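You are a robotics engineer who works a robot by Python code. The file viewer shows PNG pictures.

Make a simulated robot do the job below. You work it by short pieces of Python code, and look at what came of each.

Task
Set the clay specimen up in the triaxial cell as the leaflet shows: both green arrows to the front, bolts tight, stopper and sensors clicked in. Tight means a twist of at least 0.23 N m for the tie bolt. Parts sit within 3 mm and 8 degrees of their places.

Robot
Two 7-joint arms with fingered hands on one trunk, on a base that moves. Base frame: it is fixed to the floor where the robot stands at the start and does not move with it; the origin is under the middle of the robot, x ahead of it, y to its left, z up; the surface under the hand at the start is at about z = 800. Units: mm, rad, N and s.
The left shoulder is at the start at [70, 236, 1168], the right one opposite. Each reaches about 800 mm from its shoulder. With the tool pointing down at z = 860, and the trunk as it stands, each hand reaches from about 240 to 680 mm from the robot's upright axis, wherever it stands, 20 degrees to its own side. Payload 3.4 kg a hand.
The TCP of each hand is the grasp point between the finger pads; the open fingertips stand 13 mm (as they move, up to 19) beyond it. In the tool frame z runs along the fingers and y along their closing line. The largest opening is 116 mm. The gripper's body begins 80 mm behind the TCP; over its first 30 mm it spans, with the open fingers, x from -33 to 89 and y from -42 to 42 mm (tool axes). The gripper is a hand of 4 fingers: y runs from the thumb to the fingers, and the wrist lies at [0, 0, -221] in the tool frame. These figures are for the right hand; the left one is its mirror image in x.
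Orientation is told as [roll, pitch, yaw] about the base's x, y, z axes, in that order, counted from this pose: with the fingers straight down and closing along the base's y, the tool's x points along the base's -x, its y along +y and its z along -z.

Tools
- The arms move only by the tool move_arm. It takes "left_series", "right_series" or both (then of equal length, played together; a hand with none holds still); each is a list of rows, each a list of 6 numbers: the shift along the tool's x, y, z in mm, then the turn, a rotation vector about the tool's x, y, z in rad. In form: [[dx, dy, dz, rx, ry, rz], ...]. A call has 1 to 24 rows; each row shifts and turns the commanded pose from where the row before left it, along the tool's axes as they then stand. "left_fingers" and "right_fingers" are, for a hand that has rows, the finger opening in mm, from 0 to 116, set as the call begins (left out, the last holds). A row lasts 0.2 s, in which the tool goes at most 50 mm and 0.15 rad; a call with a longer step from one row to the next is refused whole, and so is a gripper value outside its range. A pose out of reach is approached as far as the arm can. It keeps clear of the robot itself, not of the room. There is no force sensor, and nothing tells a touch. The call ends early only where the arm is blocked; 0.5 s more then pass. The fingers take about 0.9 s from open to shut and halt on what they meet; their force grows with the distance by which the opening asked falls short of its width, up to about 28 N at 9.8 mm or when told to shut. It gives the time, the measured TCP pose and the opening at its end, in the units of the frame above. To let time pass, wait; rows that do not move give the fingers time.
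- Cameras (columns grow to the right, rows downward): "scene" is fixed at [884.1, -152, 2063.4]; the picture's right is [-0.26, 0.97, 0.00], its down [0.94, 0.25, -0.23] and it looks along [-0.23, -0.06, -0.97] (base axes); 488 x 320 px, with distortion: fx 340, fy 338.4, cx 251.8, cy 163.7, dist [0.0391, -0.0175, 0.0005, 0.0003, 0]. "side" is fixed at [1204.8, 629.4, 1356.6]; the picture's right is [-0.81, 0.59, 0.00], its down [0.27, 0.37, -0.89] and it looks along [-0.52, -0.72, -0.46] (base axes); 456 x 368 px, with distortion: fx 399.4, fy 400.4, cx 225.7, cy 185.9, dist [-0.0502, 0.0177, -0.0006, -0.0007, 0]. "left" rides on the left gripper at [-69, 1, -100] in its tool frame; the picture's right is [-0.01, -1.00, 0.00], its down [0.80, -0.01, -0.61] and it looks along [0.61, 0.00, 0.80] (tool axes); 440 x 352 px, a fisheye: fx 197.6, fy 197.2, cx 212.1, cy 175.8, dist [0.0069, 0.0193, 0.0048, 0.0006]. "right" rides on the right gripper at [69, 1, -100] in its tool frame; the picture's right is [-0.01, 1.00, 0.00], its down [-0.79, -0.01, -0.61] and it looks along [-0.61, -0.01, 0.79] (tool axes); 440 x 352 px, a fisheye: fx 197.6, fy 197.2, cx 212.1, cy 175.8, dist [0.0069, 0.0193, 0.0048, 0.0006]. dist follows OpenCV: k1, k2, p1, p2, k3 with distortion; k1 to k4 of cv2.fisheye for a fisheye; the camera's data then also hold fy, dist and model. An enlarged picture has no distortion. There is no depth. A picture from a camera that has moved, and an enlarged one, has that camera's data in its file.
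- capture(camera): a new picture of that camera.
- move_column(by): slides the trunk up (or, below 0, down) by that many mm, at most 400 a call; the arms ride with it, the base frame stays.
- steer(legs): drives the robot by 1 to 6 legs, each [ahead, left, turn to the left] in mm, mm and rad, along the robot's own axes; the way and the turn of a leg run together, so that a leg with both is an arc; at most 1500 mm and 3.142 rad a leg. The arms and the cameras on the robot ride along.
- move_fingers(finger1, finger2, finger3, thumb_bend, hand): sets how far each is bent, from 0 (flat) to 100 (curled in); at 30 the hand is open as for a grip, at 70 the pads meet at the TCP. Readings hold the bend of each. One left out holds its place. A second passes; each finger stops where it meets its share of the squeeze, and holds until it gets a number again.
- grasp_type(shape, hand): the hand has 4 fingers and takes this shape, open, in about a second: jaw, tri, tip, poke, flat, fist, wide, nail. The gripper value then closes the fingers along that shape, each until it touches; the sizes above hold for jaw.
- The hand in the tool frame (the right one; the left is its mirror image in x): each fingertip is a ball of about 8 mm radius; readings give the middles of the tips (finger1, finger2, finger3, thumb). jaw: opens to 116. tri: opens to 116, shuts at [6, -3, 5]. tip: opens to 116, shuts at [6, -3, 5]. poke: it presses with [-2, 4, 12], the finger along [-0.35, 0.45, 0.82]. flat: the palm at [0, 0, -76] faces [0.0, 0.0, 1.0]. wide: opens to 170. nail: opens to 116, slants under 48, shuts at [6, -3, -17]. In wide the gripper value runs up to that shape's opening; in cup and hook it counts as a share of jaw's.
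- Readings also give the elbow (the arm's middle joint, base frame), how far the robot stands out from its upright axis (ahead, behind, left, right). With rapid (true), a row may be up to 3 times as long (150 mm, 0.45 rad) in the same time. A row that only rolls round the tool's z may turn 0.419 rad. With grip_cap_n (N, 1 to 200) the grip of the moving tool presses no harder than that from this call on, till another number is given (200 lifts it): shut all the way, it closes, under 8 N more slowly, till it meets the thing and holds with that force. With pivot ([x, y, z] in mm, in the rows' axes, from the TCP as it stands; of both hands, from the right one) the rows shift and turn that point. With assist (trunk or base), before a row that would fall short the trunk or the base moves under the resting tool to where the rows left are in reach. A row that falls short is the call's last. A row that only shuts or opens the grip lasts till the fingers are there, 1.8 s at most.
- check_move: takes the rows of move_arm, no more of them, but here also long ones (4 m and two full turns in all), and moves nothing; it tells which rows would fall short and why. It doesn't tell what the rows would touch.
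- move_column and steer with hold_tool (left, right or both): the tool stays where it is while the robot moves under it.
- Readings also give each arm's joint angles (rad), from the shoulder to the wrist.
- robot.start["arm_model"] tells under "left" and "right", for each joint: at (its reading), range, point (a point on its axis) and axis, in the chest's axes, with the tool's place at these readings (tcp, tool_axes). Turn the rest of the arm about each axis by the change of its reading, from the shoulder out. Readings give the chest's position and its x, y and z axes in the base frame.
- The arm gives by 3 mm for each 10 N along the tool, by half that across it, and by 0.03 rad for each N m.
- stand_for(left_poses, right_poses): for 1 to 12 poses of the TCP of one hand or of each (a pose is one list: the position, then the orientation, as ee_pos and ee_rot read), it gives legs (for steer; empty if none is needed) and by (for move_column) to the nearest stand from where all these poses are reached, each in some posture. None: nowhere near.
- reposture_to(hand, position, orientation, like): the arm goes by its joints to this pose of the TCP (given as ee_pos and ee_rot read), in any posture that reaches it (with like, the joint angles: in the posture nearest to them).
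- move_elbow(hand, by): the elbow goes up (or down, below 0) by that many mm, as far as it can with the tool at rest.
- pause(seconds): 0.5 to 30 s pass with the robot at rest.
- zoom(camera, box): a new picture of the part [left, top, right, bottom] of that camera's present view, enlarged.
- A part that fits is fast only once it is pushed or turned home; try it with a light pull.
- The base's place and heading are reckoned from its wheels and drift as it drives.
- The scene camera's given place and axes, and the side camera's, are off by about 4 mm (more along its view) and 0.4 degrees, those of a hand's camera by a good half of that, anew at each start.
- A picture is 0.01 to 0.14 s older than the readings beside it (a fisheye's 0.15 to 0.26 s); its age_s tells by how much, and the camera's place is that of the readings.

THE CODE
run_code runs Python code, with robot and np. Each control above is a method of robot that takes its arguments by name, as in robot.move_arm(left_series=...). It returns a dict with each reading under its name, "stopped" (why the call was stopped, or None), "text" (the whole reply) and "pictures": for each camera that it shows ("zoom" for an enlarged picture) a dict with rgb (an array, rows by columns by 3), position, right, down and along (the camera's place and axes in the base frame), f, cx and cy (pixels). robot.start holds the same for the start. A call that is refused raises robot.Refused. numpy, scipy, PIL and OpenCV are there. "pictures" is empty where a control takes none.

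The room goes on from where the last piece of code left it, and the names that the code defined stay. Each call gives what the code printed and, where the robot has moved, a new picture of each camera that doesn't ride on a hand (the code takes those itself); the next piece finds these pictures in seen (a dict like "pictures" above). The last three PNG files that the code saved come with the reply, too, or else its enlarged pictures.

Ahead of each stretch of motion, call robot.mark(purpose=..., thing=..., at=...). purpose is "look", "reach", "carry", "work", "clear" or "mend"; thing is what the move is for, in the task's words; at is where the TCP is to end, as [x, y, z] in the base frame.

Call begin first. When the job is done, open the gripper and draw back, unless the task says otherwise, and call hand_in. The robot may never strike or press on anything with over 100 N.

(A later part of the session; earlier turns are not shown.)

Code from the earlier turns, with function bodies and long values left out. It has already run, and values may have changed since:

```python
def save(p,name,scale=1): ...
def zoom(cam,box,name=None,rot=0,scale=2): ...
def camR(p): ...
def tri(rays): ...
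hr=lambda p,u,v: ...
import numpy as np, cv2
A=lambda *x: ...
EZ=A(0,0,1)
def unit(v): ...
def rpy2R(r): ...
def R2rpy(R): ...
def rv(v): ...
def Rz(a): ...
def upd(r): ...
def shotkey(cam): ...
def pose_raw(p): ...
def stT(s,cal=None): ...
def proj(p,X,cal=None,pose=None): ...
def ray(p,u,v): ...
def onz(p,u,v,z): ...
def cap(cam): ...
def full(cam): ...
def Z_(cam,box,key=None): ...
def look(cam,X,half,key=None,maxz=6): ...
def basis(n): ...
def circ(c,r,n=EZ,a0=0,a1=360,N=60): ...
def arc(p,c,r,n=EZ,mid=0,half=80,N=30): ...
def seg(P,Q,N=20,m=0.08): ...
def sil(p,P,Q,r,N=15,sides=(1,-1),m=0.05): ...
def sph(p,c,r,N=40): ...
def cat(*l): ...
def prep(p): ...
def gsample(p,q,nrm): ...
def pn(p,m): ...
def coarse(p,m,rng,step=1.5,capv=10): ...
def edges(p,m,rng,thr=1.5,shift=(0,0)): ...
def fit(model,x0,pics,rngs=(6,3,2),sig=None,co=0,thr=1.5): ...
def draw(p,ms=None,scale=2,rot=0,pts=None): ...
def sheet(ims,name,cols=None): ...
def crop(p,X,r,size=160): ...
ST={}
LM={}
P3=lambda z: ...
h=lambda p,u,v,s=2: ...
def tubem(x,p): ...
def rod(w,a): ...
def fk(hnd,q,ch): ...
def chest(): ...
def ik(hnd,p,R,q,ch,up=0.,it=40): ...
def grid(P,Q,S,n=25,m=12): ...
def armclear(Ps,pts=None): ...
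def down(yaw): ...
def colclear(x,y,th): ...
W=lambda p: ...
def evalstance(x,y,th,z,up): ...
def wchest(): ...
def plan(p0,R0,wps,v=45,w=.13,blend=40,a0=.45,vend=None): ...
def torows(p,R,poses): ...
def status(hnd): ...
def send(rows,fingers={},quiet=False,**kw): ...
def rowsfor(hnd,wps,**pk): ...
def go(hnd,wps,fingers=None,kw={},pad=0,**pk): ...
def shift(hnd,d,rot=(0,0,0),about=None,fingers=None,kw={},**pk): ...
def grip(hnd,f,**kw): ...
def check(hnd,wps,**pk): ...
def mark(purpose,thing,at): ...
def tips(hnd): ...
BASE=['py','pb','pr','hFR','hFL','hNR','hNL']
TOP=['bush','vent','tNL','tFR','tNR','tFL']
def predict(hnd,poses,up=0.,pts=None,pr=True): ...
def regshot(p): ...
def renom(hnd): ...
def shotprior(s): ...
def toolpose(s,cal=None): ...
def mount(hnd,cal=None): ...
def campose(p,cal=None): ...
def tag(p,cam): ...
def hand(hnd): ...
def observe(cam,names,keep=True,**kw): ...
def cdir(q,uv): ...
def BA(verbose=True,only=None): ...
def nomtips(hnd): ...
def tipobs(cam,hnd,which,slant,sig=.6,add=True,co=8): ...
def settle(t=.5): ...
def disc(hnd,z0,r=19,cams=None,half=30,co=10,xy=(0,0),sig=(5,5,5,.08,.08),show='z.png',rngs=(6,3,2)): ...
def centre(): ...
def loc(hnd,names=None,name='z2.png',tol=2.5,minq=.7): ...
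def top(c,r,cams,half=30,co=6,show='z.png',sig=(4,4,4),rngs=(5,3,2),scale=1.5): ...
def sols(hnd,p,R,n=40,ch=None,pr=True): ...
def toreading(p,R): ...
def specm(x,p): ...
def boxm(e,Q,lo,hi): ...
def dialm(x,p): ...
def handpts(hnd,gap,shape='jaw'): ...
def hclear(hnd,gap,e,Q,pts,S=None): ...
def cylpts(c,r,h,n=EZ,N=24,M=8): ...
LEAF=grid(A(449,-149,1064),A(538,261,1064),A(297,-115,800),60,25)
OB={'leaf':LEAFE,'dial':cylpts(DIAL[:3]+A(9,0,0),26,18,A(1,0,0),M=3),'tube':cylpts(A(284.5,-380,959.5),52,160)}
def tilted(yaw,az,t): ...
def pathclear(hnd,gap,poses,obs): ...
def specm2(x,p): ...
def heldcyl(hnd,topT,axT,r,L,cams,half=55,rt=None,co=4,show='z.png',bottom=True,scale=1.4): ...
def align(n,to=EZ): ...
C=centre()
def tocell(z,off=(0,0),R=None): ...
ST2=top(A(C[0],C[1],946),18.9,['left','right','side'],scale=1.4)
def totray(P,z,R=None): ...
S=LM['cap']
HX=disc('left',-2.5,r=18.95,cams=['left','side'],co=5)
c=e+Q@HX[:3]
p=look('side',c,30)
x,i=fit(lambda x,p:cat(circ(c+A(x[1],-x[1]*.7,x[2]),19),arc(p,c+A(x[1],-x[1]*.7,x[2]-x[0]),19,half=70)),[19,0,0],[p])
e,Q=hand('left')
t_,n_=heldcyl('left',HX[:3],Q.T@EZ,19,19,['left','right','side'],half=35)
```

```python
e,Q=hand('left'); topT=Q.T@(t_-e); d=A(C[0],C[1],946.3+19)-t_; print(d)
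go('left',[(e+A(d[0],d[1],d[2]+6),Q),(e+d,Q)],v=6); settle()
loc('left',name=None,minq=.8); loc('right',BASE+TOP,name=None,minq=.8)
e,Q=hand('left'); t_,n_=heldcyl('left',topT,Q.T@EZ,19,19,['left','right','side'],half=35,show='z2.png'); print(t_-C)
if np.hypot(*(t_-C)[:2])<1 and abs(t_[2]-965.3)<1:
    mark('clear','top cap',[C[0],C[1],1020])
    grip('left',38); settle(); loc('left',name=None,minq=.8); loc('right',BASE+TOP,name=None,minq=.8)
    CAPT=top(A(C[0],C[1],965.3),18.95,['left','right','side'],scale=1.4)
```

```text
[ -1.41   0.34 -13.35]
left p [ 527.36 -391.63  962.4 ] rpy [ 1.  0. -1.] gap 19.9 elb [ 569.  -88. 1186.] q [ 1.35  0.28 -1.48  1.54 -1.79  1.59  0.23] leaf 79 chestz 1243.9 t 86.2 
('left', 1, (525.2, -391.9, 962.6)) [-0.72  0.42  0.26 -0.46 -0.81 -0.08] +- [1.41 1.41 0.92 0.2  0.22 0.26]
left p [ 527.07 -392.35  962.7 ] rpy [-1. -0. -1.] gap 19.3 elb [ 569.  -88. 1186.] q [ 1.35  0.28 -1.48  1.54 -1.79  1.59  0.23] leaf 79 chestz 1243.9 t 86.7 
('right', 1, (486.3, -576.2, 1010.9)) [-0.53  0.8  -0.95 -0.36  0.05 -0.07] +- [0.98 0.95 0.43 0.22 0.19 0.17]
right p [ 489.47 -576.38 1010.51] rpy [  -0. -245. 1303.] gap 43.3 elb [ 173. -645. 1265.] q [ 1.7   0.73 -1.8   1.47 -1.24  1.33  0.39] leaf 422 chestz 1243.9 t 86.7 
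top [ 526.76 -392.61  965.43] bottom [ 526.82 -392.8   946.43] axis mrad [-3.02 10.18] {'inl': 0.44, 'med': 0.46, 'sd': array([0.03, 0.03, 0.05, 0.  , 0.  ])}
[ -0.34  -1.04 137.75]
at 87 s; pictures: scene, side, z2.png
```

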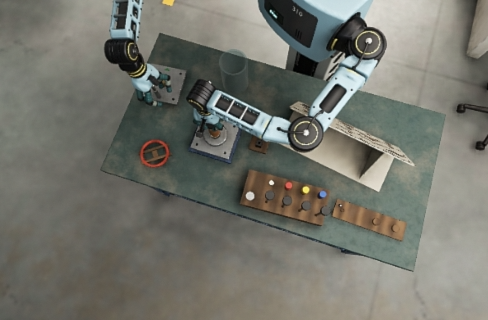

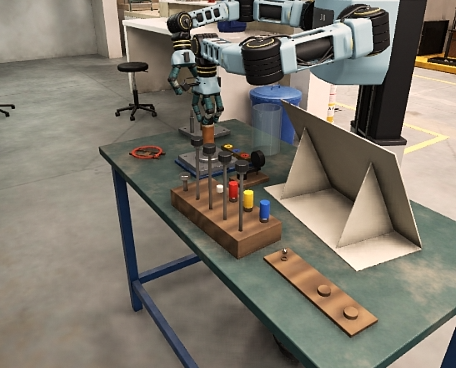

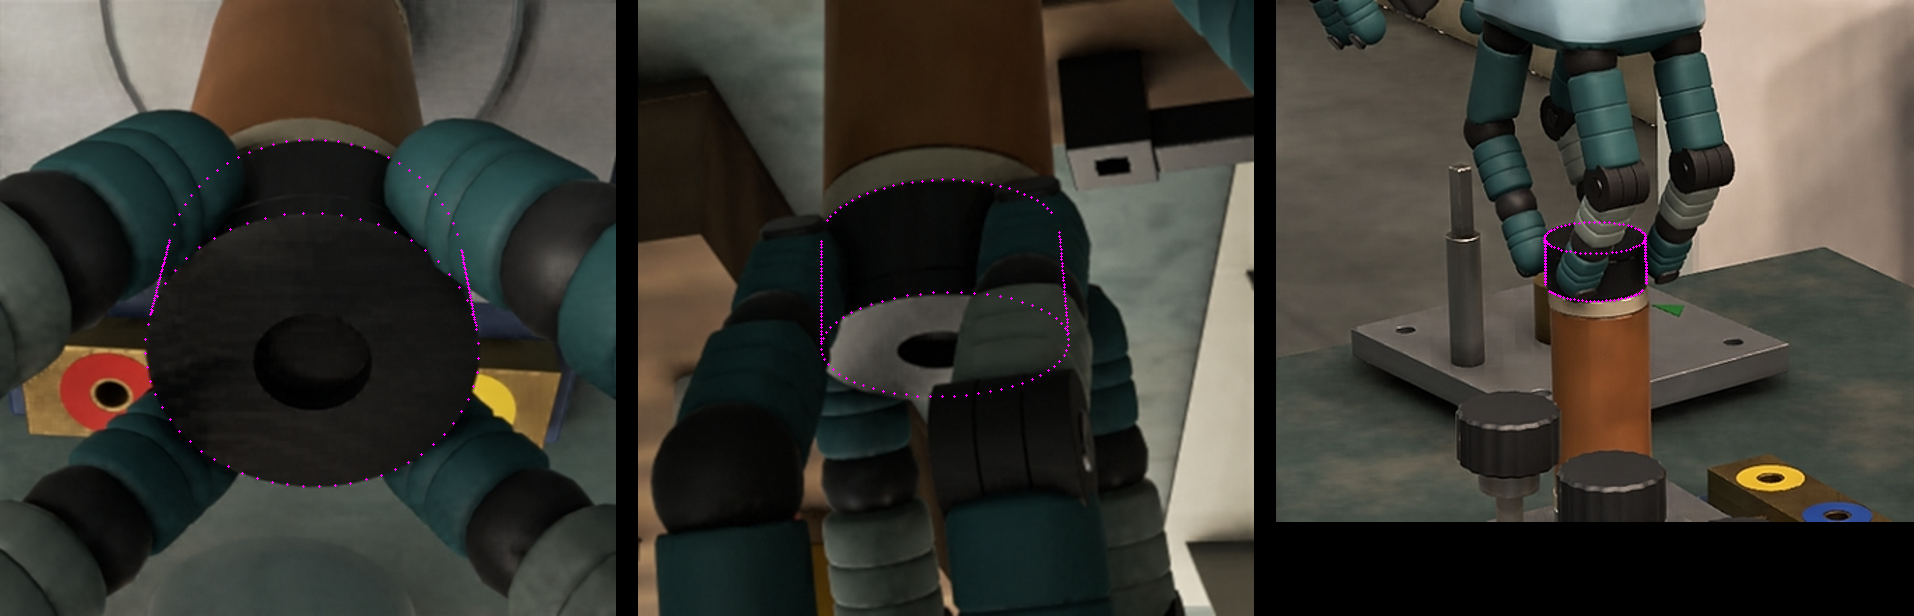

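```python
shift('left',(.2,.8,0),v=3)
mark('clear','top cap',[C[0],C[1],1020])
grip('left',38); settle(); loc('left',name=None,minq=.8); loc('right',BASE+TOP,name=None,minq=.8)
CAPT=top(A(C[0],C[1],965.3),18.95,['left','right','side'],scale=1.4)
b0=A(668.5,119.5,813.7); ps=[look('side',b0,20),look('scene',b0,20)]
x,i=fit(lambda x,p:sph(p,x[:3],x[3]),[*b0,6],ps,co=8); print('ball',x,i); BALL=x
c=A(687,125.5,811); 
x,i=fit(lambda x,p:cat(circ(x[:3],x[3]),circ(x[:3],x[4]),*([arc(p,x[:3]-EZ*x[5],x[3],half=60)] if p['cam']=='side' else [])),[*c,7.5,4.2,3],ps,co=8); print('seat',x,i); SEAT=x
sheet([draw(p,[sph(p,BALL[:3],BALL[3]),p['M']],scale=2) for p in ps],'z2.png')
```

```text
left p [ 527.46 -391.12  962.3 ] rpy [-0. -1. -1.] gap 18.0 elb [ 569.  -87. 1186.] q [ 1.35  0.28 -1.48  1.54 -1.79  1.59  0.23] leaf 79 chestz 1243.9 t 87.5 
left p [ 526.97 -392.53  962.4 ] rpy [ 1. -1. -0.] gap 39.9 elb [ 569.  -87. 1186.] q [ 1.35  0.28 -1.48  1.54 -1.79  1.59  0.23] leaf 79 chestz 1243.9 t 88.6 
('left', 1, (524.7, -392.8, 962.4)) [ 0.61 -0.19  0.25  0.23  0.65 -0.03] +- [1.41 1.41 0.92 0.2  0.22 0.26]
left p [ 527.18 -391.89  962.32] rpy [ 0.  0. -0.] gap 39.9 elb [ 569.  -87. 1186.] q [ 1.35  0.28 -1.48  1.54 -1.79  1.59  0.23] leaf 79 chestz 1243.9 t 89.2 
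('right', 1, (486.4, -576.2, 1010.9)) [-0.52  0.64 -0.57 -0.41  0.1  -0.06] +- [0.98 0.95 0.43 0.22 0.19 0.17]
right p [ 489.52 -576.33 1010.57] rpy [  -0. -245. 1303.] gap 43.3 elb [ 173. -645. 1265.] q [ 1.7   0.73 -1.8   1.47 -1.24  1.33  0.39] leaf 422 chestz 1243.9 t 89.2 
top [ 527.11 -392.11  965.87] off [  0.02  -0.54 138.19] {'inl': 0.6, 'med': 0.46, 'sd': array([0.04, 0.03, 0.05])}
ball [668.41 118.41 813.94   5.74] {'inl': 0.7, 'med': 0.33, 'sd': array([0.14, 0.14, 0.19, 0.07])}
seat [683.17 130.31 810.53   6.88   5.24   1.93] {'inl': 0.53, 'med': 0.59, 'sd': array([0.12, 0.08, 0.14, 0.07, 0.08, 0.25])}
at 89 s; pictures: scene, side, z.png, z2.png
```

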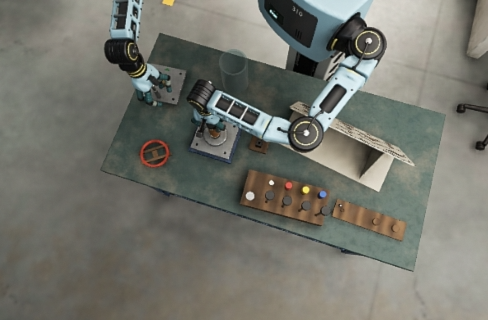

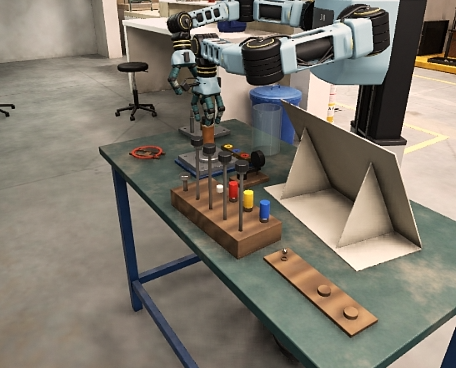

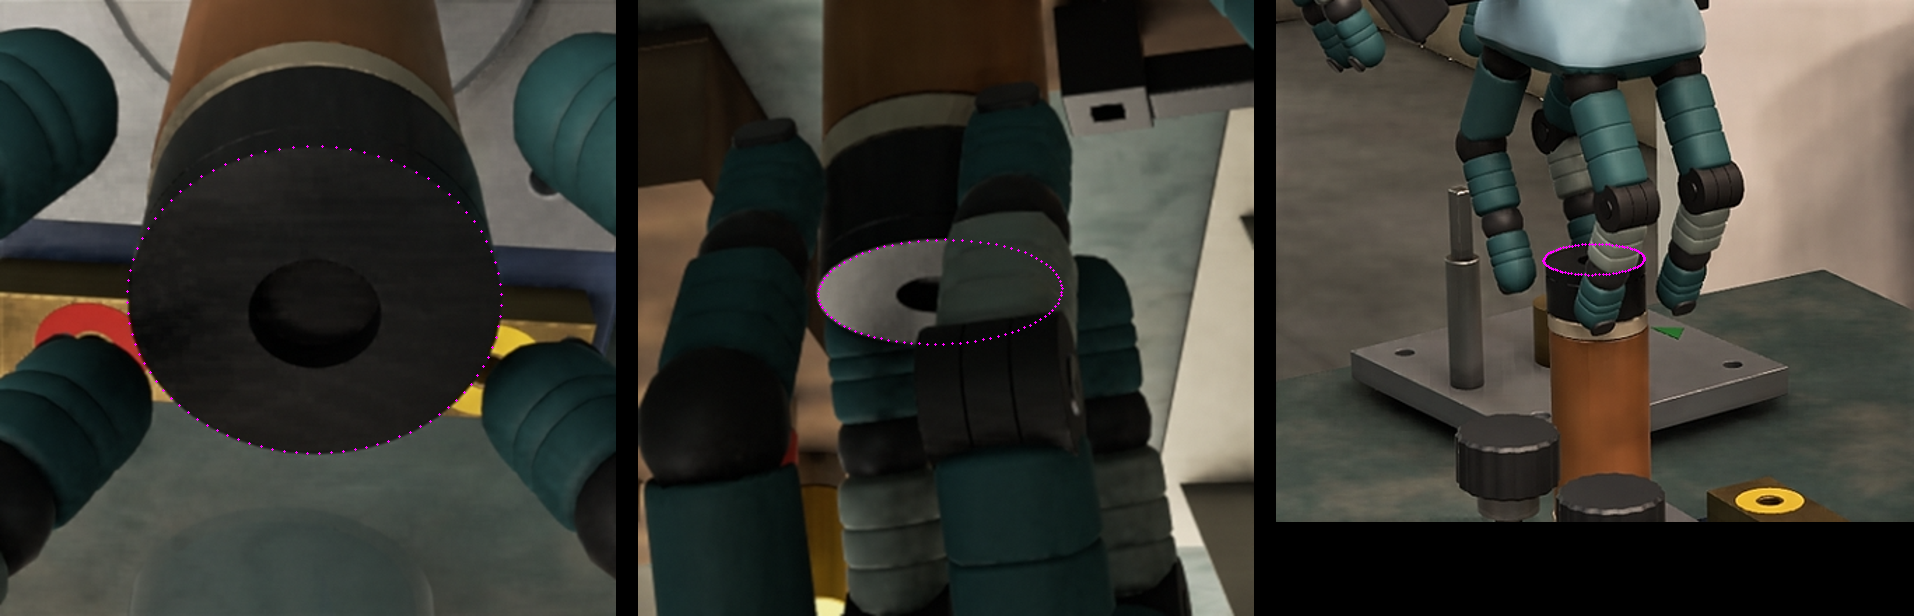

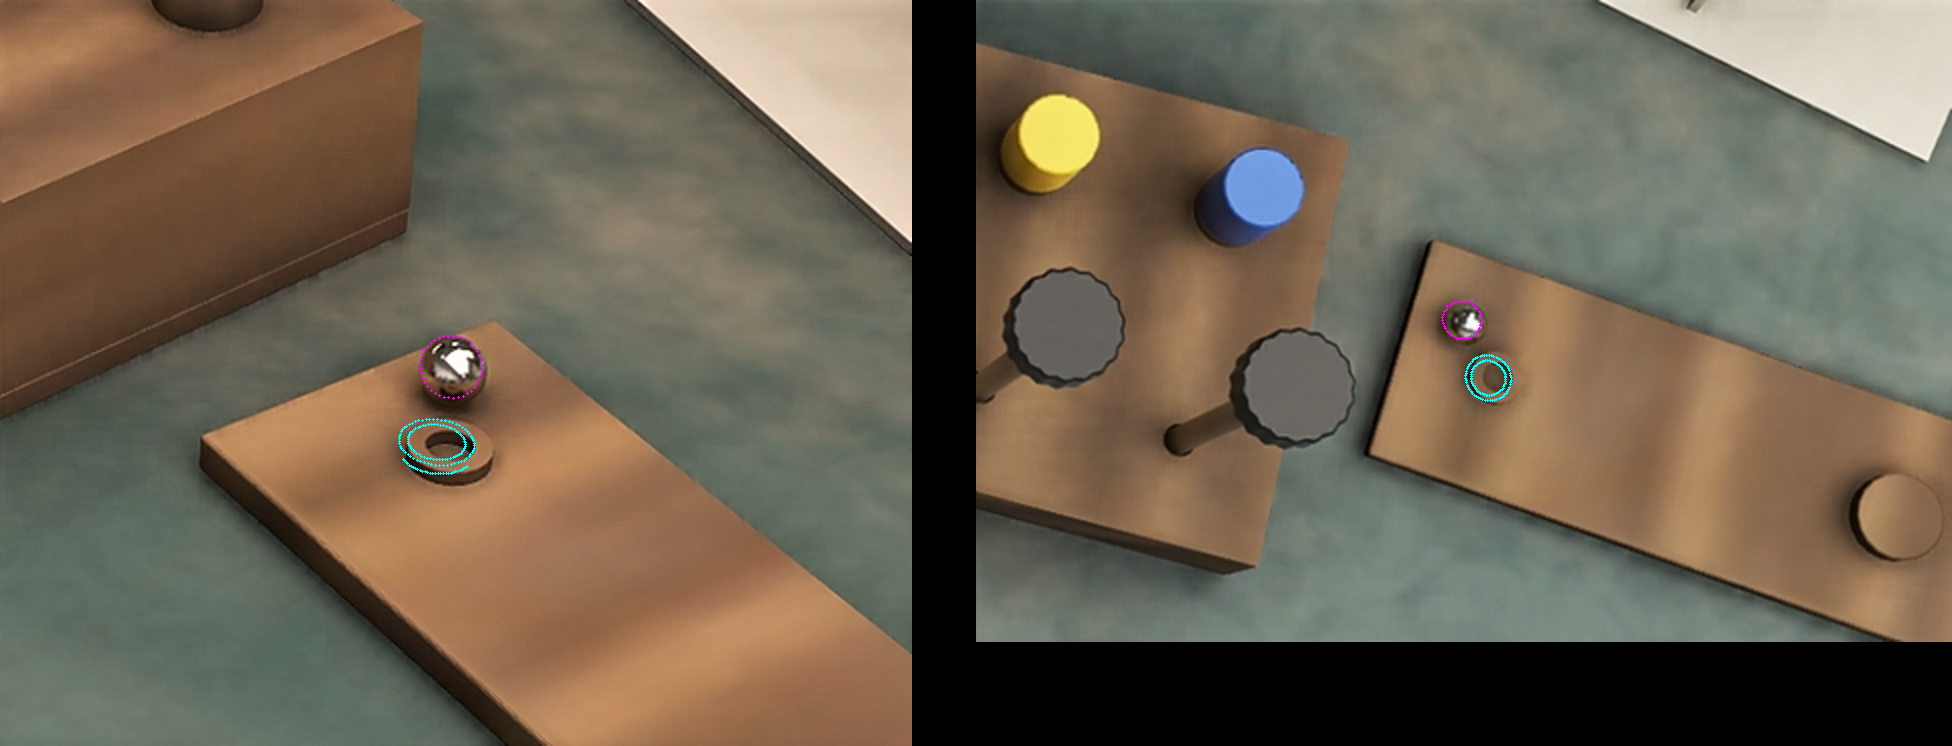

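```python
p,R=hand('left')
go('left',[(p+A(0,0,50),None),(p+A(15,30,85),R)],a0=.35)
r=upd(robot.grasp_type(shape='tri',hand='left')); print(ST['left_fingertips'],ST['left_bend'],ST['left_finger_gap'])
B=A(668.6,119.0,813.8)
mark('reach','steel ball',B+EZ*7)
wl=[(A(625,-180,1085),None),(A(650,B[1]+10,1085),None),(A(B[0]+6,B[1]+3,930),None),(A(B[0]+6,B[1]+3,858),down(0))]
ps=plan(*hand('left'),wl,blend=70,v=10); predict('left',ps[::4])
OB['b4']=np.vstack([cylpts(LM['b4'],15,20),cylpts(LM['b4'],4,170,M=20,N=6)]); OB['blu']=cylpts(LM['blu'],11.5,50)
print(pathclear('left',30,ps,{'b4':OB['b4'],'blu':OB['blu'],'leaf':LEAF}))
```

```text
left p [ 541.   -361.75 1045.7 ] rpy [-1.  0. -1.] gap 39.9 elb [ 583.  -61. 1222.] q [ 1.47  0.39 -1.37  1.66 -1.66  1.74  0.24] leaf 104 chestz 1243.9 t 90.6 
[[-19.0, 64.2, 4.8], [18.8, 63.2, 5.0], [19.9, -64.9, 5.5], [-19.4, -64.9, 5.2]] [31.0, 31.0, 31.0, 31.0] 114.1
min clr 47 end clr 47 err 0.0 elb [ 447.  254. 1242.] q [ 1.27  1.74 -1.8   1.79 -1.65  1.04 -0.94]
{'b4': (24.3, [-19.0, -56.0, -38.0]), 'blu': (6.1, [19.0, -56.0, -38.0]), 'leaf': (102.8, [45.0, 0.0, -99.0])}
at 91 s; pictures: scene, side
```

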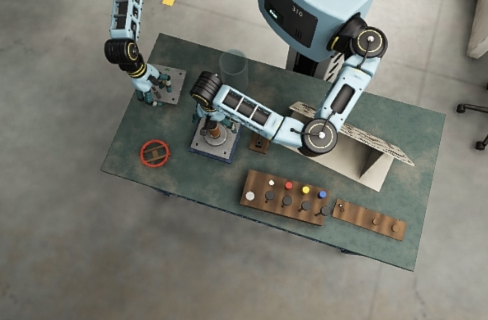

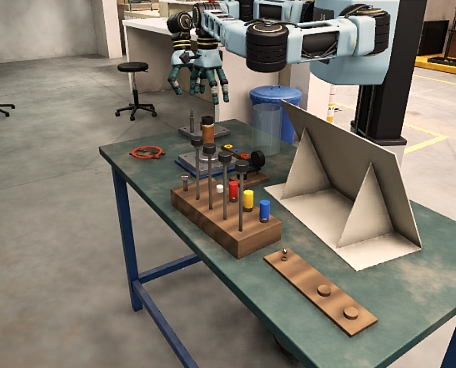

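```python
wl=[(A(610,-200,1085),None),(A(655,B[1],1075),down(.5))]
go('left',wl,fingers=22,blend=70); settle(); print(ST['left_fingertips'],ST['left_bend'],ST['left_finger_gap'])
e,Q=hand('left')
pb_=look('left',B,25)
sheet([draw(cap('left'),[],scale=2),draw(look('side',e+EZ*30,80),[],scale=2)],'z.png'); save(pb_,'z2.png',2)
```

```text
left p [ 657.21  118.91 1075.7 ] rpy [ -5.   0. 497.] gap 20.9 elb [ 395.  277. 1265.] q [ 1.4   1.96 -1.27  2.02 -1.45  1.66 -0.45] leaf 157 chestz 1243.8 t 95.2 
[[-18.7, 19.3, 4.6], [19.4, 18.7, 4.9], [18.7, -19.0, 5.2], [-18.7, -18.5, 4.9]] [63.0, 62.0, 63.0, 63.0] 20.9
at 96 s; pictures: scene, side, z.png, z2.png
```

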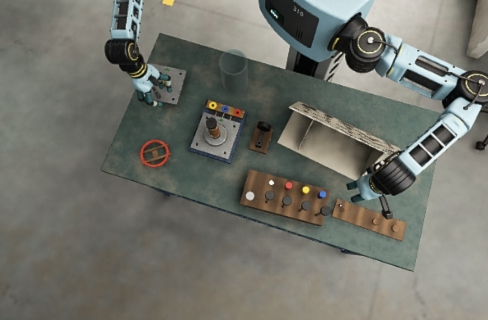

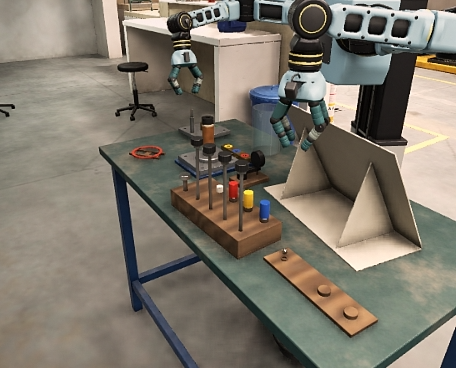

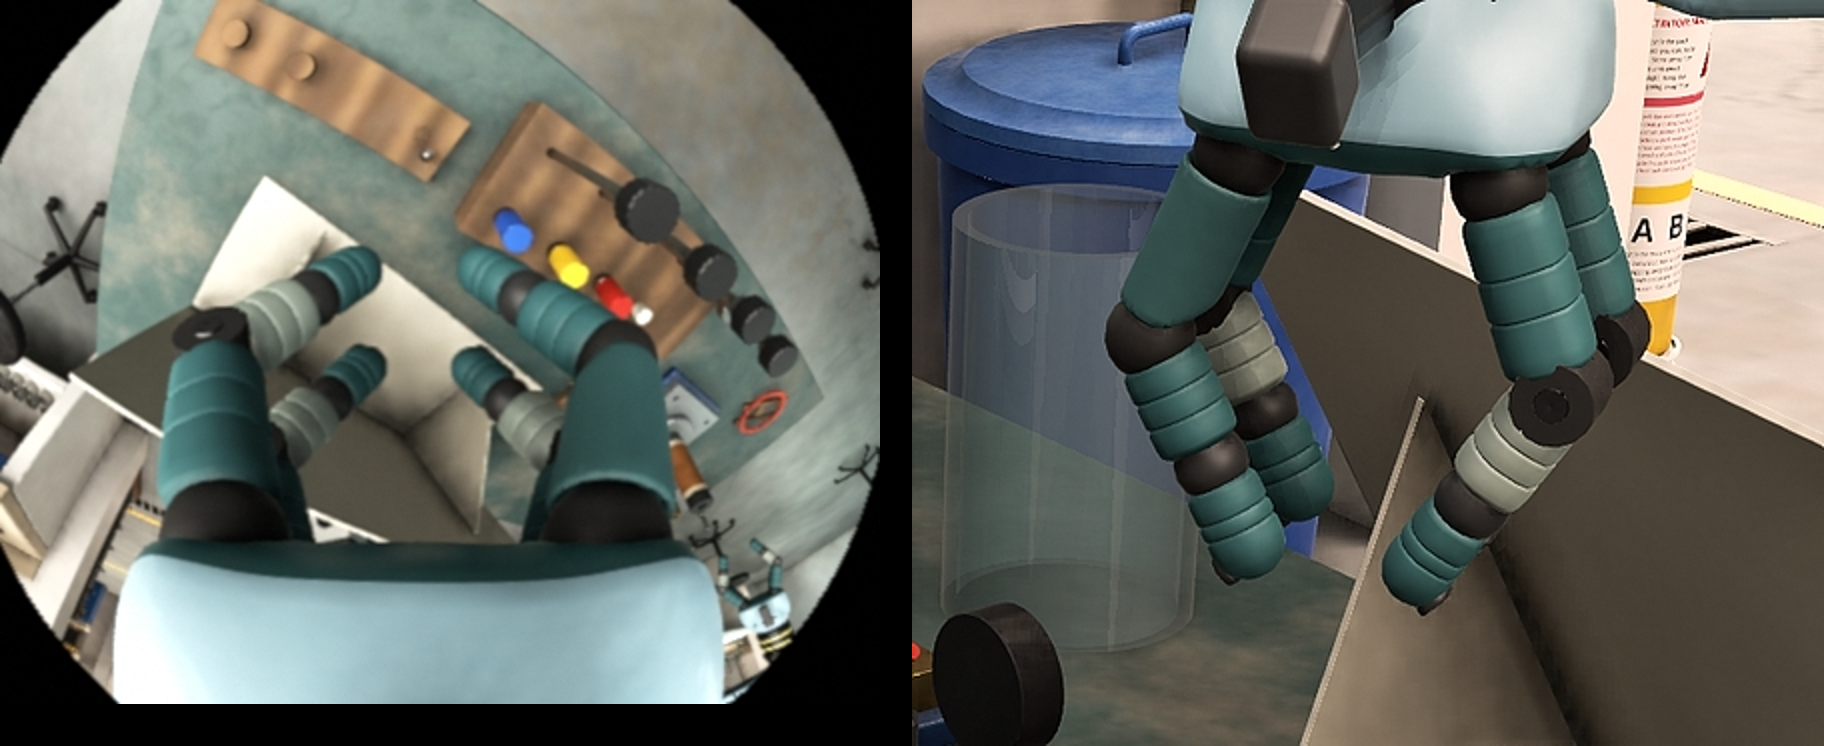

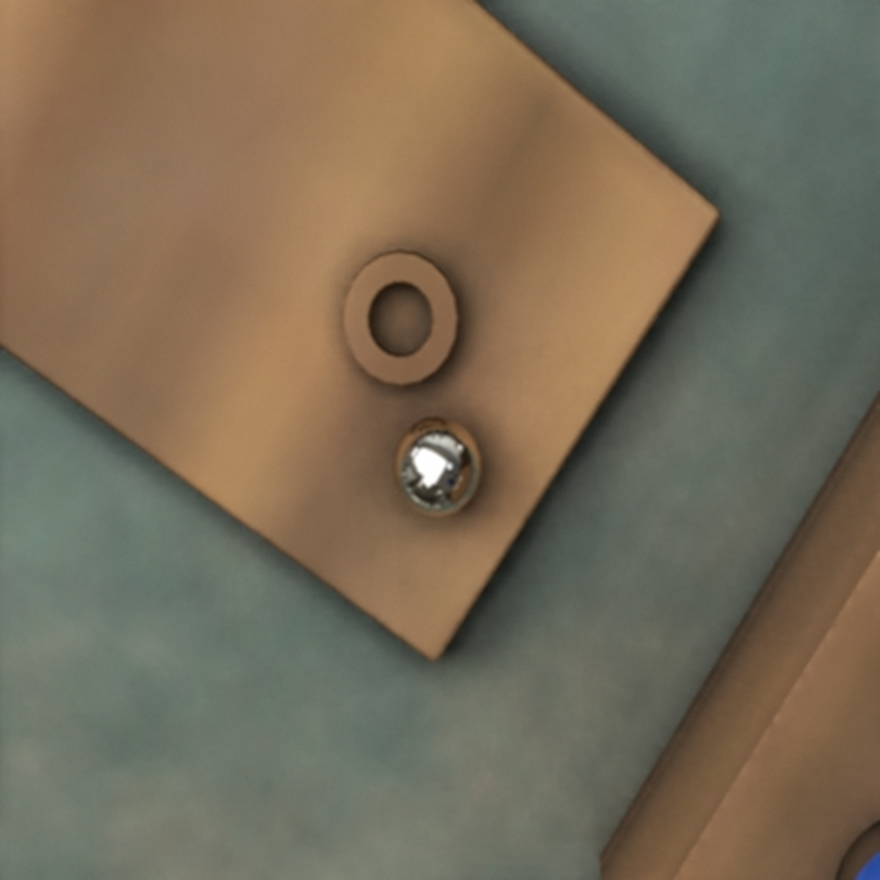

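```python
QB=down(1.2); eB=A(B[0],B[1],807.6+13.4)-QB@A(19,0,0)
OB['rack']=np.vstack([grid(A(630,67,848),A(760,67,848),A(630,20,848),27,10),grid(A(630,67,848),A(760,67,848),A(630,67,800),27,8)])
wl=[(A(eB[0],eB[1],960),QB),(A(eB[0],eB[1],852),QB)]
ps=plan(*hand('left'),wl,v=10)+plan(wl[-1][0],QB,[(eB,QB)],v=5); predict('left',ps[::3])
print(pathclear('left',21,ps,{k:OB[k] for k in('b4','blu','rack')}))
mark('reach','steel ball',eB)
go('left',wl); settle()
o=observe('left',['blu'],name=None,tol=3,keep=False)
ps=[look(k,B+A(6,5,0),22) for k in('left','side')]
x,i=fit(lambda x,p:sph(p,x[:3],x[3],N=80),[*B,6],ps[:1],co=10,sig=[5,5,.3,1]); print('ball',x,i); BALL=x
y,i=fit(lambda x,p:cat(circ(x[:3],x[3]),circ(x[:3],x[4])),[684.5,132,810.6,8,4.5],ps[:1],co=15,sig=[5,5,.5,2,2]); print('seat',y,i); SEAT=y
T=tips('left')
sheet([draw(p,[sph(p,x[:3],x[3]),circ(y[:3],y[3]),cat(*[sph(p,t,8) for t in T])],scale=2) for p in ps],'z.png')
```

```text
min clr 30 end clr 30 err 0.0 elb [ 462.  248. 1237.] q [ 1.14  1.67 -1.81  1.7  -1.62  0.9   0.22]
{'b4': (30.3, [19.0, -54.0, -38.0]), 'blu': (41.2, [45.0, 0.0, -99.0]), 'rack': (23.0, [19.0, -54.0, -38.0])}
left p [674.09 140.3  850.7 ] rpy [   2.   -3. 1204.] gap 20.9 elb [ 448.  254. 1245.] q [ 1.09  1.74 -1.69  1.76 -1.61  0.97  0.22] leaf 40 chestz 1240.9 t 98.3 
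ball [668.82 117.82 813.8    5.96] {'inl': 0.31, 'med': 0.6, 'sd': array([0.06, 0.14, 0.21, 0.03])}
seat [683.06 133.2  810.6    7.87   4.49] {'inl': 0.89, 'med': 0.26, 'sd': array([0.05, 0.17, 0.35, 0.03, 0.02])}
at 99 s; pictures: scene, side, z.png
```

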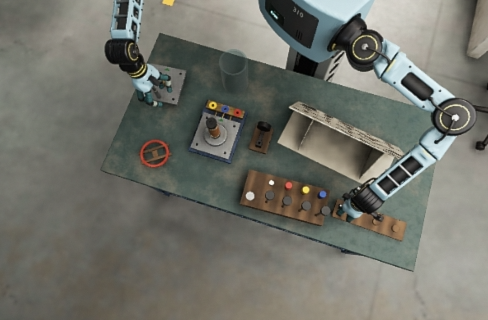

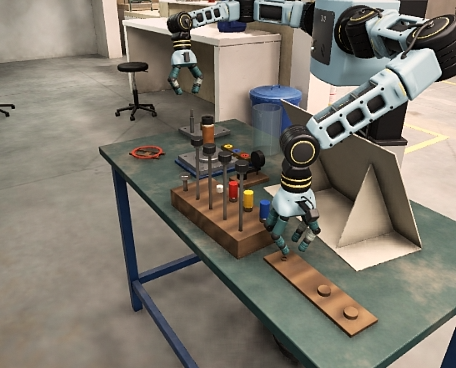

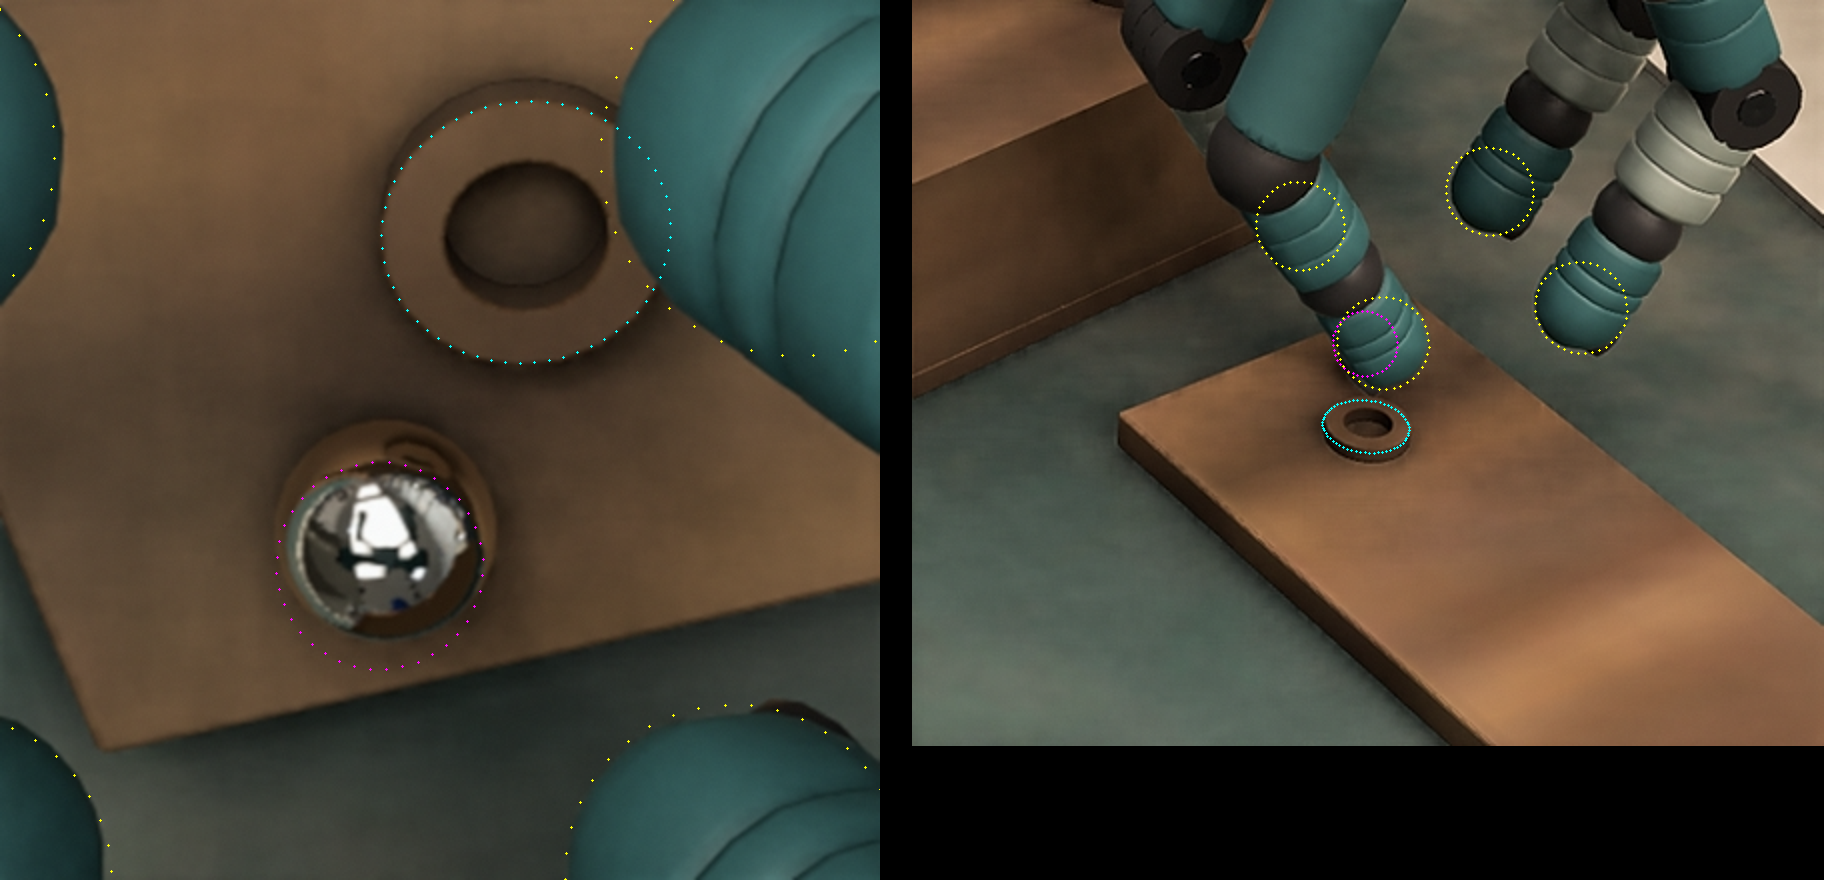

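```python
y,i=fit(lambda x,p:cat(circ(x[:3],x[3]),circ(x[:3],x[4]),arc(p,x[:3]-EZ*x[5],x[3],half=60)),[*SEAT[:3],8,4.5,3],ps,sig=[5,5,5,2,2,2],co=3); print('seat',y,i)
ztray=y[2]-y[5]
B=onz(ps[0],(386+.5)/2-.5,(530+.5)/2-.5,ztray+6.35); print(B,ztray)
im0=draw(ps[0],[sph(ps[0],B,6.35)],scale=1.5)
pairT=A(19,0,5); print(ST['left_fingertips'])
eB=A(B[0],B[1],ztray+8.5)-QB@pairT
go('left',[(eB+EZ*10,QB),(eB,QB)],v=10); settle()
ps=[look(k,B+A(3,5,2),22) for k in('left','side')]; T=tips('left')
sheet([im0]+[draw(p,[sph(p,B,6.35),cat(*[sph(p,t,8) for t in T])],scale=1.4) for p in ps],'z.png')
```

```text
seat [683.23 133.86 811.94   7.8    4.45   3.19] {'inl': 0.93, 'med': 0.2, 'sd': array([0.02, 0.03, 0.06, 0.02, 0.01, 0.06])}
[670.29 120.81 815.11] 808.7551974799734
[[-18.7, 19.3, 4.6], [19.4, 18.7, 4.9], [18.7, -19.0, 5.2], [-18.7, -18.5, 4.9]]
left p [676.51 136.92 822.1 ] rpy [   4.   -2. 1202.] gap 20.9 elb [ 463.  245. 1234.] q [ 1.05  1.66 -1.72  1.69 -1.61  0.9   0.22] leaf 29 chestz 1240.9 t 100.2
at 101 s; pictures: scene, side, z.png
```

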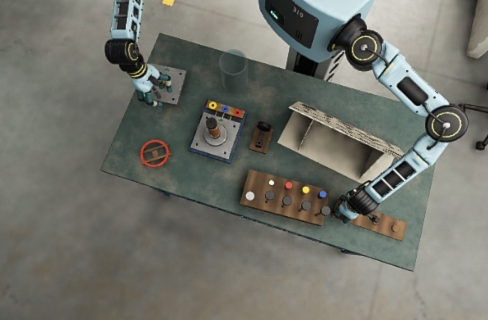

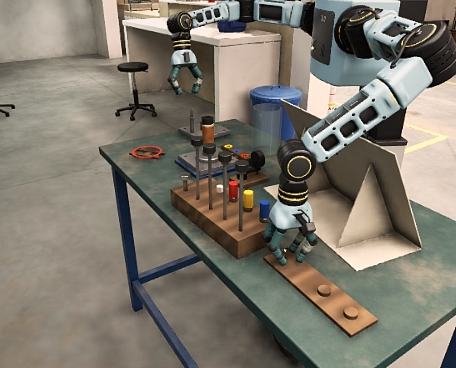

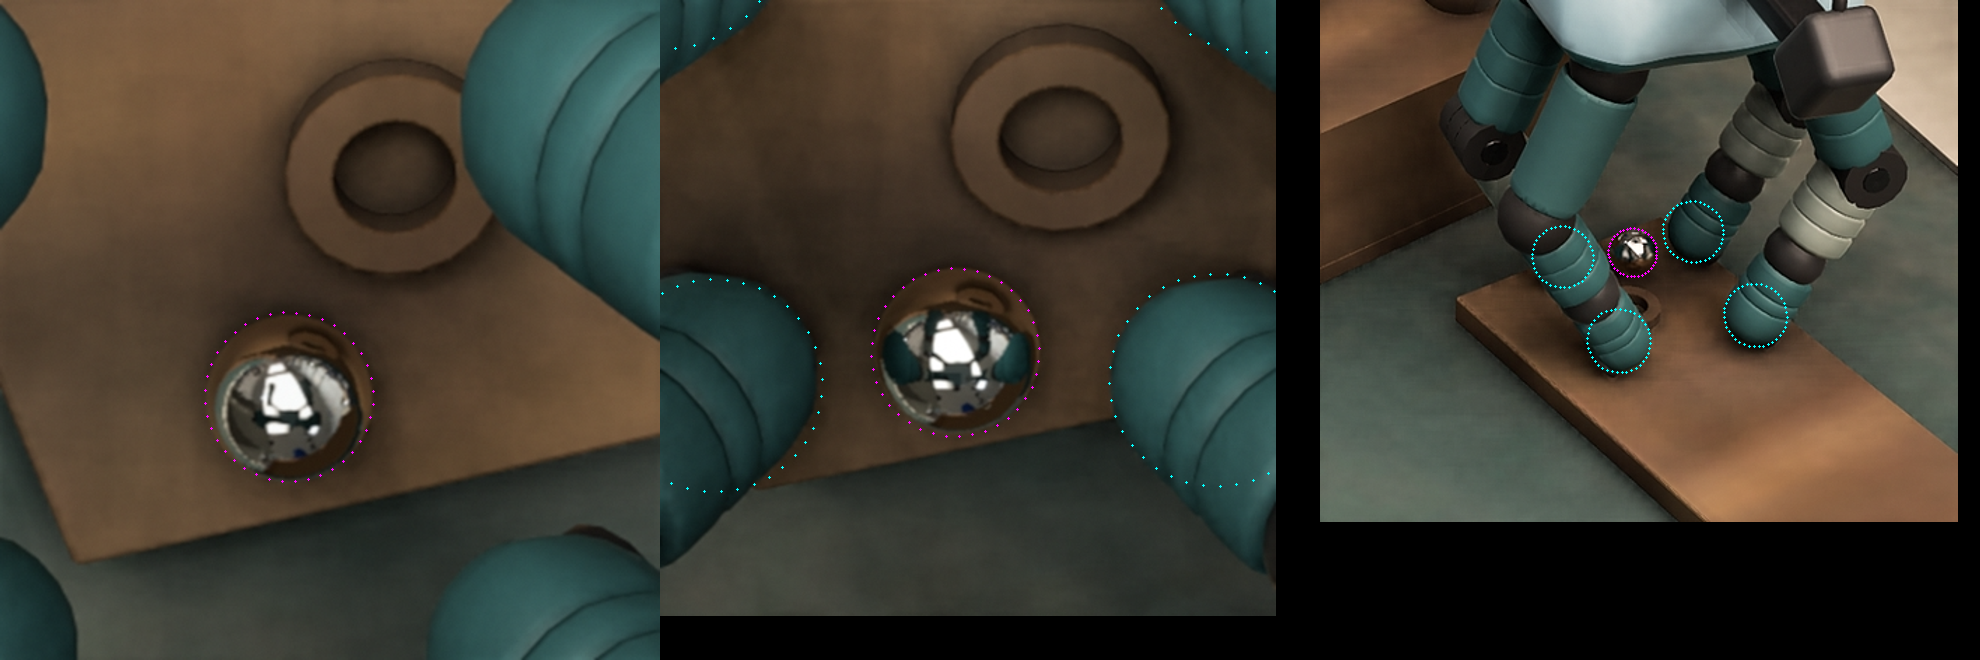

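```python
y2,i=fit(lambda x,p:cat(circ(x[:3],7.82),circ(x[:3],4.45),arc(p,x[:3]-EZ*3.1,7.82,half=60)),y[:3],ps[:1],sig=[5,5,5],co=6); print('seat',y2,i)
e,Q=hand('left'); zt=y2[2]-3.1
B2=onz(ps[0],(955-660+.5)/1.4-.5,(351+.5)/1.4-.5,zt+6.0); print('tray in tool z',(e[2]-zt),'ball in tool',Q.T@(B2-e))
save(ps[0],'z.png',2)
```

```text
seat [683.16 133.41 810.89] {'inl': 0.95, 'med': 0.25, 'sd': array([0.03, 0.09, 0.16])}
tray in tool z 14.202483028286906 ball in tool [18.47  0.71  8.14]
at 101 s; pictures: z.png
```

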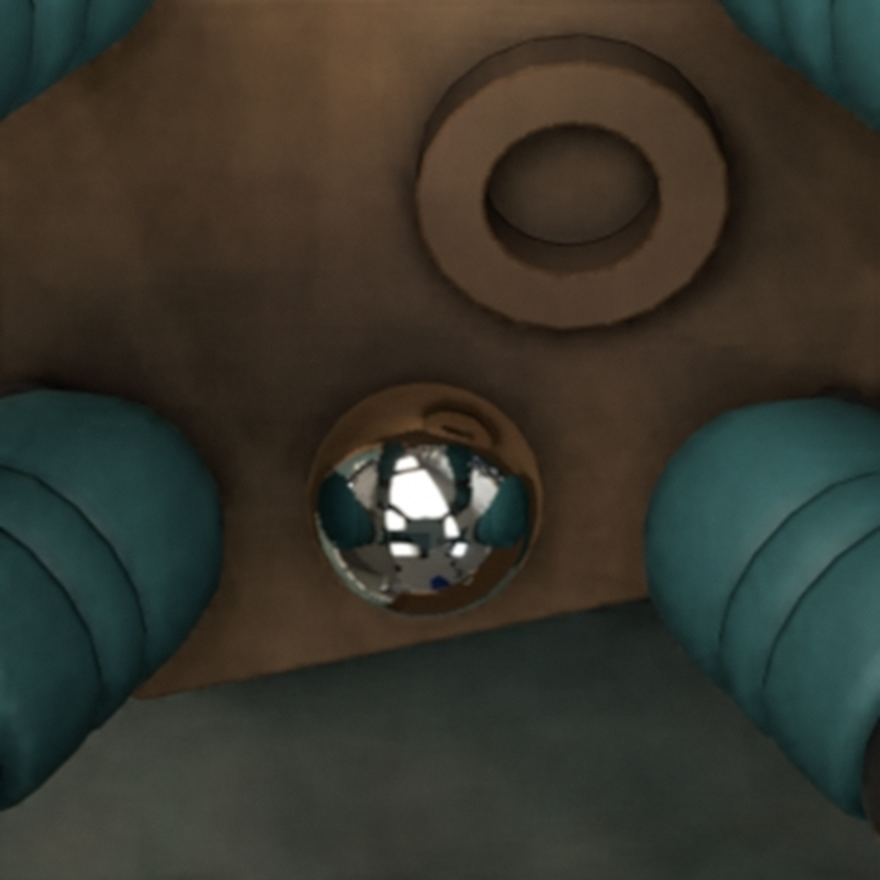

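```python
send({'left':[[-.5,.7,1.3,0,0,0]]})
grip('left',0,grip_cap_n=5); settle(); print(ST['left_fingertips'],ST['left_finger_gap'])
e,Q=hand('left'); a1=look('left',e+Q@A(12,0,6),24); a2=look('side',e+Q@A(12,0,6),24)
sheet([draw(a1,[],scale=2),draw(a2,[],scale=2)],'z.png')
```

```text
left p [675.81 137.11 821.2 ] rpy [   2.   -3. 1202.] gap 21.0 elb [ 463.  245. 1235.] q [ 1.05  1.66 -1.73  1.69 -1.61  0.9   0.22] leaf 29 chestz 1240.9 t 101.0 
left p [675.7  138.11 820.7 ] rpy [   4.   -3. 1202.] gap 2.1 elb [ 464.  247. 1234.] q [ 1.05  1.66 -1.73  1.69 -1.61  0.9   0.22] leaf 29 chestz 1240.7 t 102.6 
[[-18.9, 7.6, 4.6], [19.1, 12.7, 5.5], [18.9, -11.3, 3.9], [-19.2, -4.6, 4.2]] 2.1
at 103 s; pictures: scene, side, z.png
```

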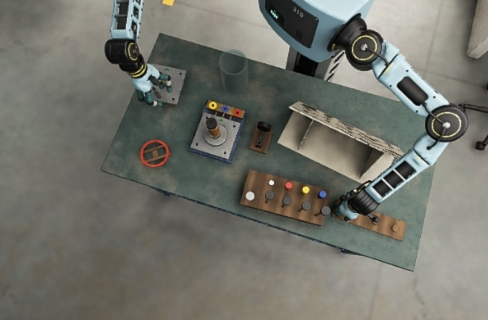

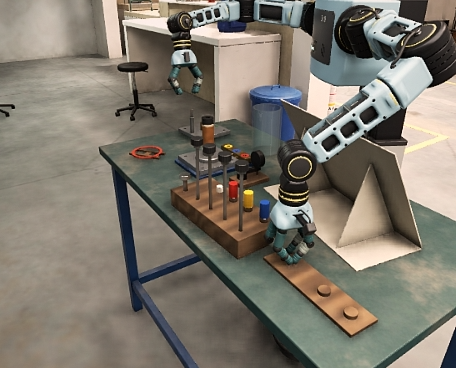

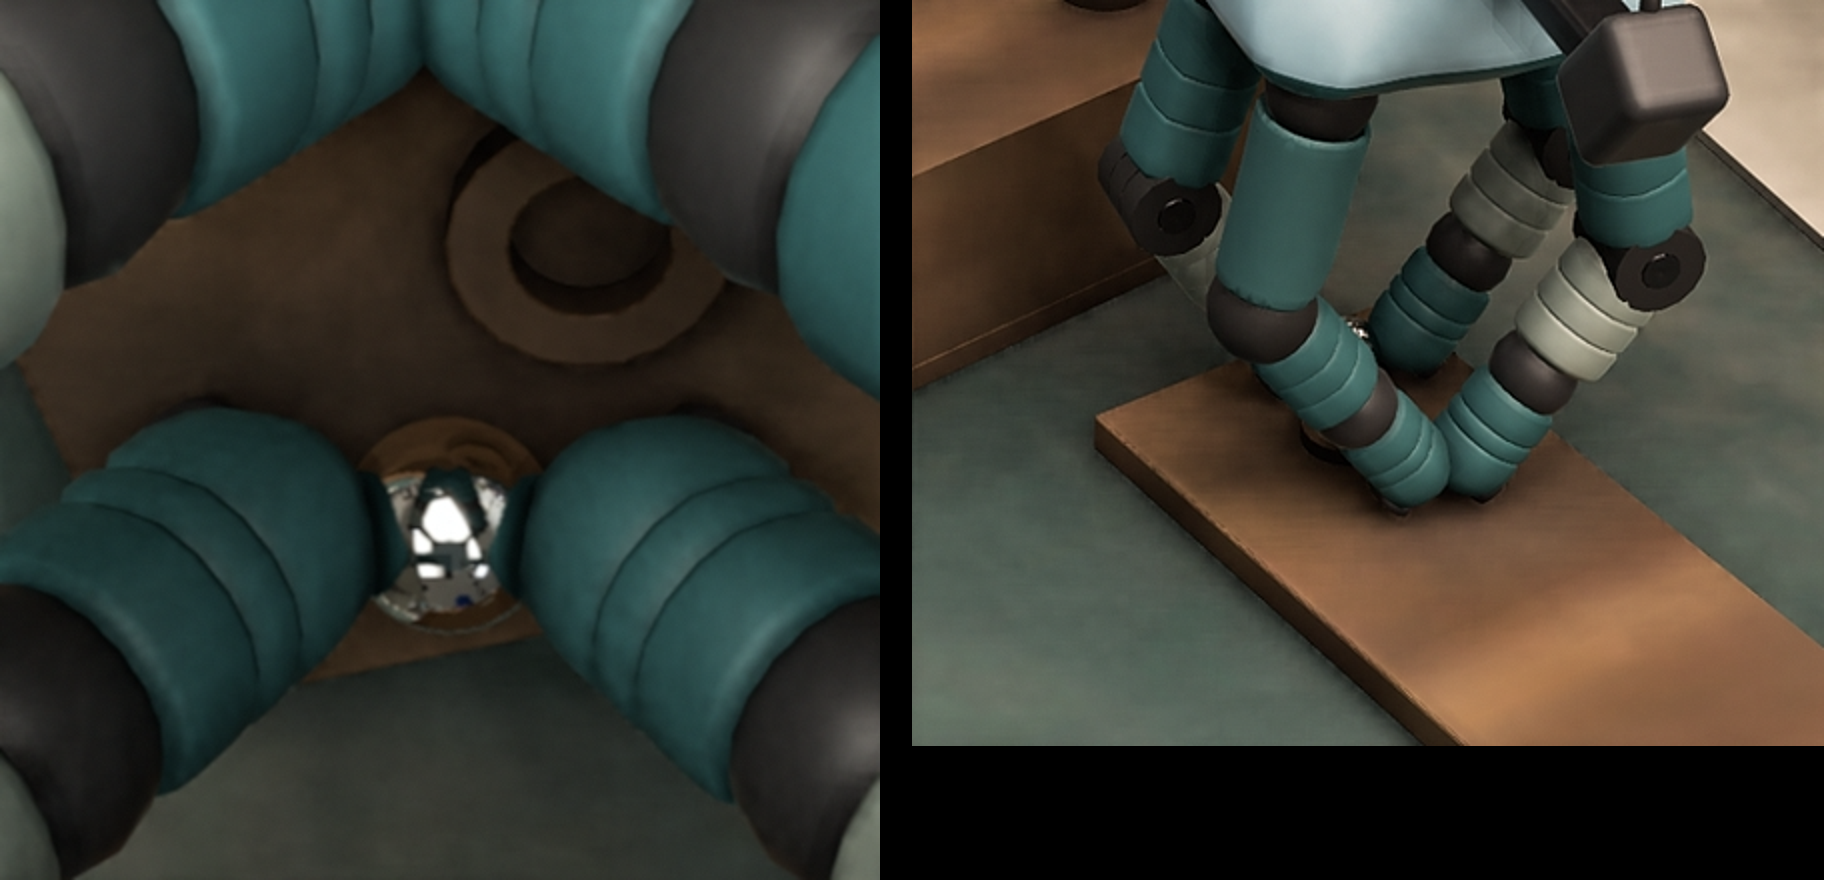

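```python
mark('carry','steel ball',[C[0],C[1],980])
shift('left',(0,0,8),v=5); settle(1.0)
e,Q=hand('left'); b1=look('left',e+Q@A(12,0,6),24); b2=look('side',e+Q@A(12,0,6),24); print(ST['left_fingertips'])
sheet([draw(b1,[],scale=2),draw(b2,[],scale=2)],'z.png')
print(a1['cx'],a1['cy'],a1['f'],b1['cx'],b1['cy'],b1['f'])
```

```text
left p [675.8  137.91 829.3 ] rpy [   2.   -3. 1202.] gap 1.6 elb [ 460.  248. 1237.] q [ 1.05  1.68 -1.71  1.7  -1.61  0.91  0.22] leaf 31 chestz 1240.9 t 104.3 
[[-18.9, 7.6, 4.6], [19.2, 10.8, 4.8], [18.9, -11.3, 3.9], [-19.2, -4.6, 4.2]]
234.2 222.1 1198.6 237.6 213.8 1194.5
at 105 s; pictures: scene, side, z.png
```

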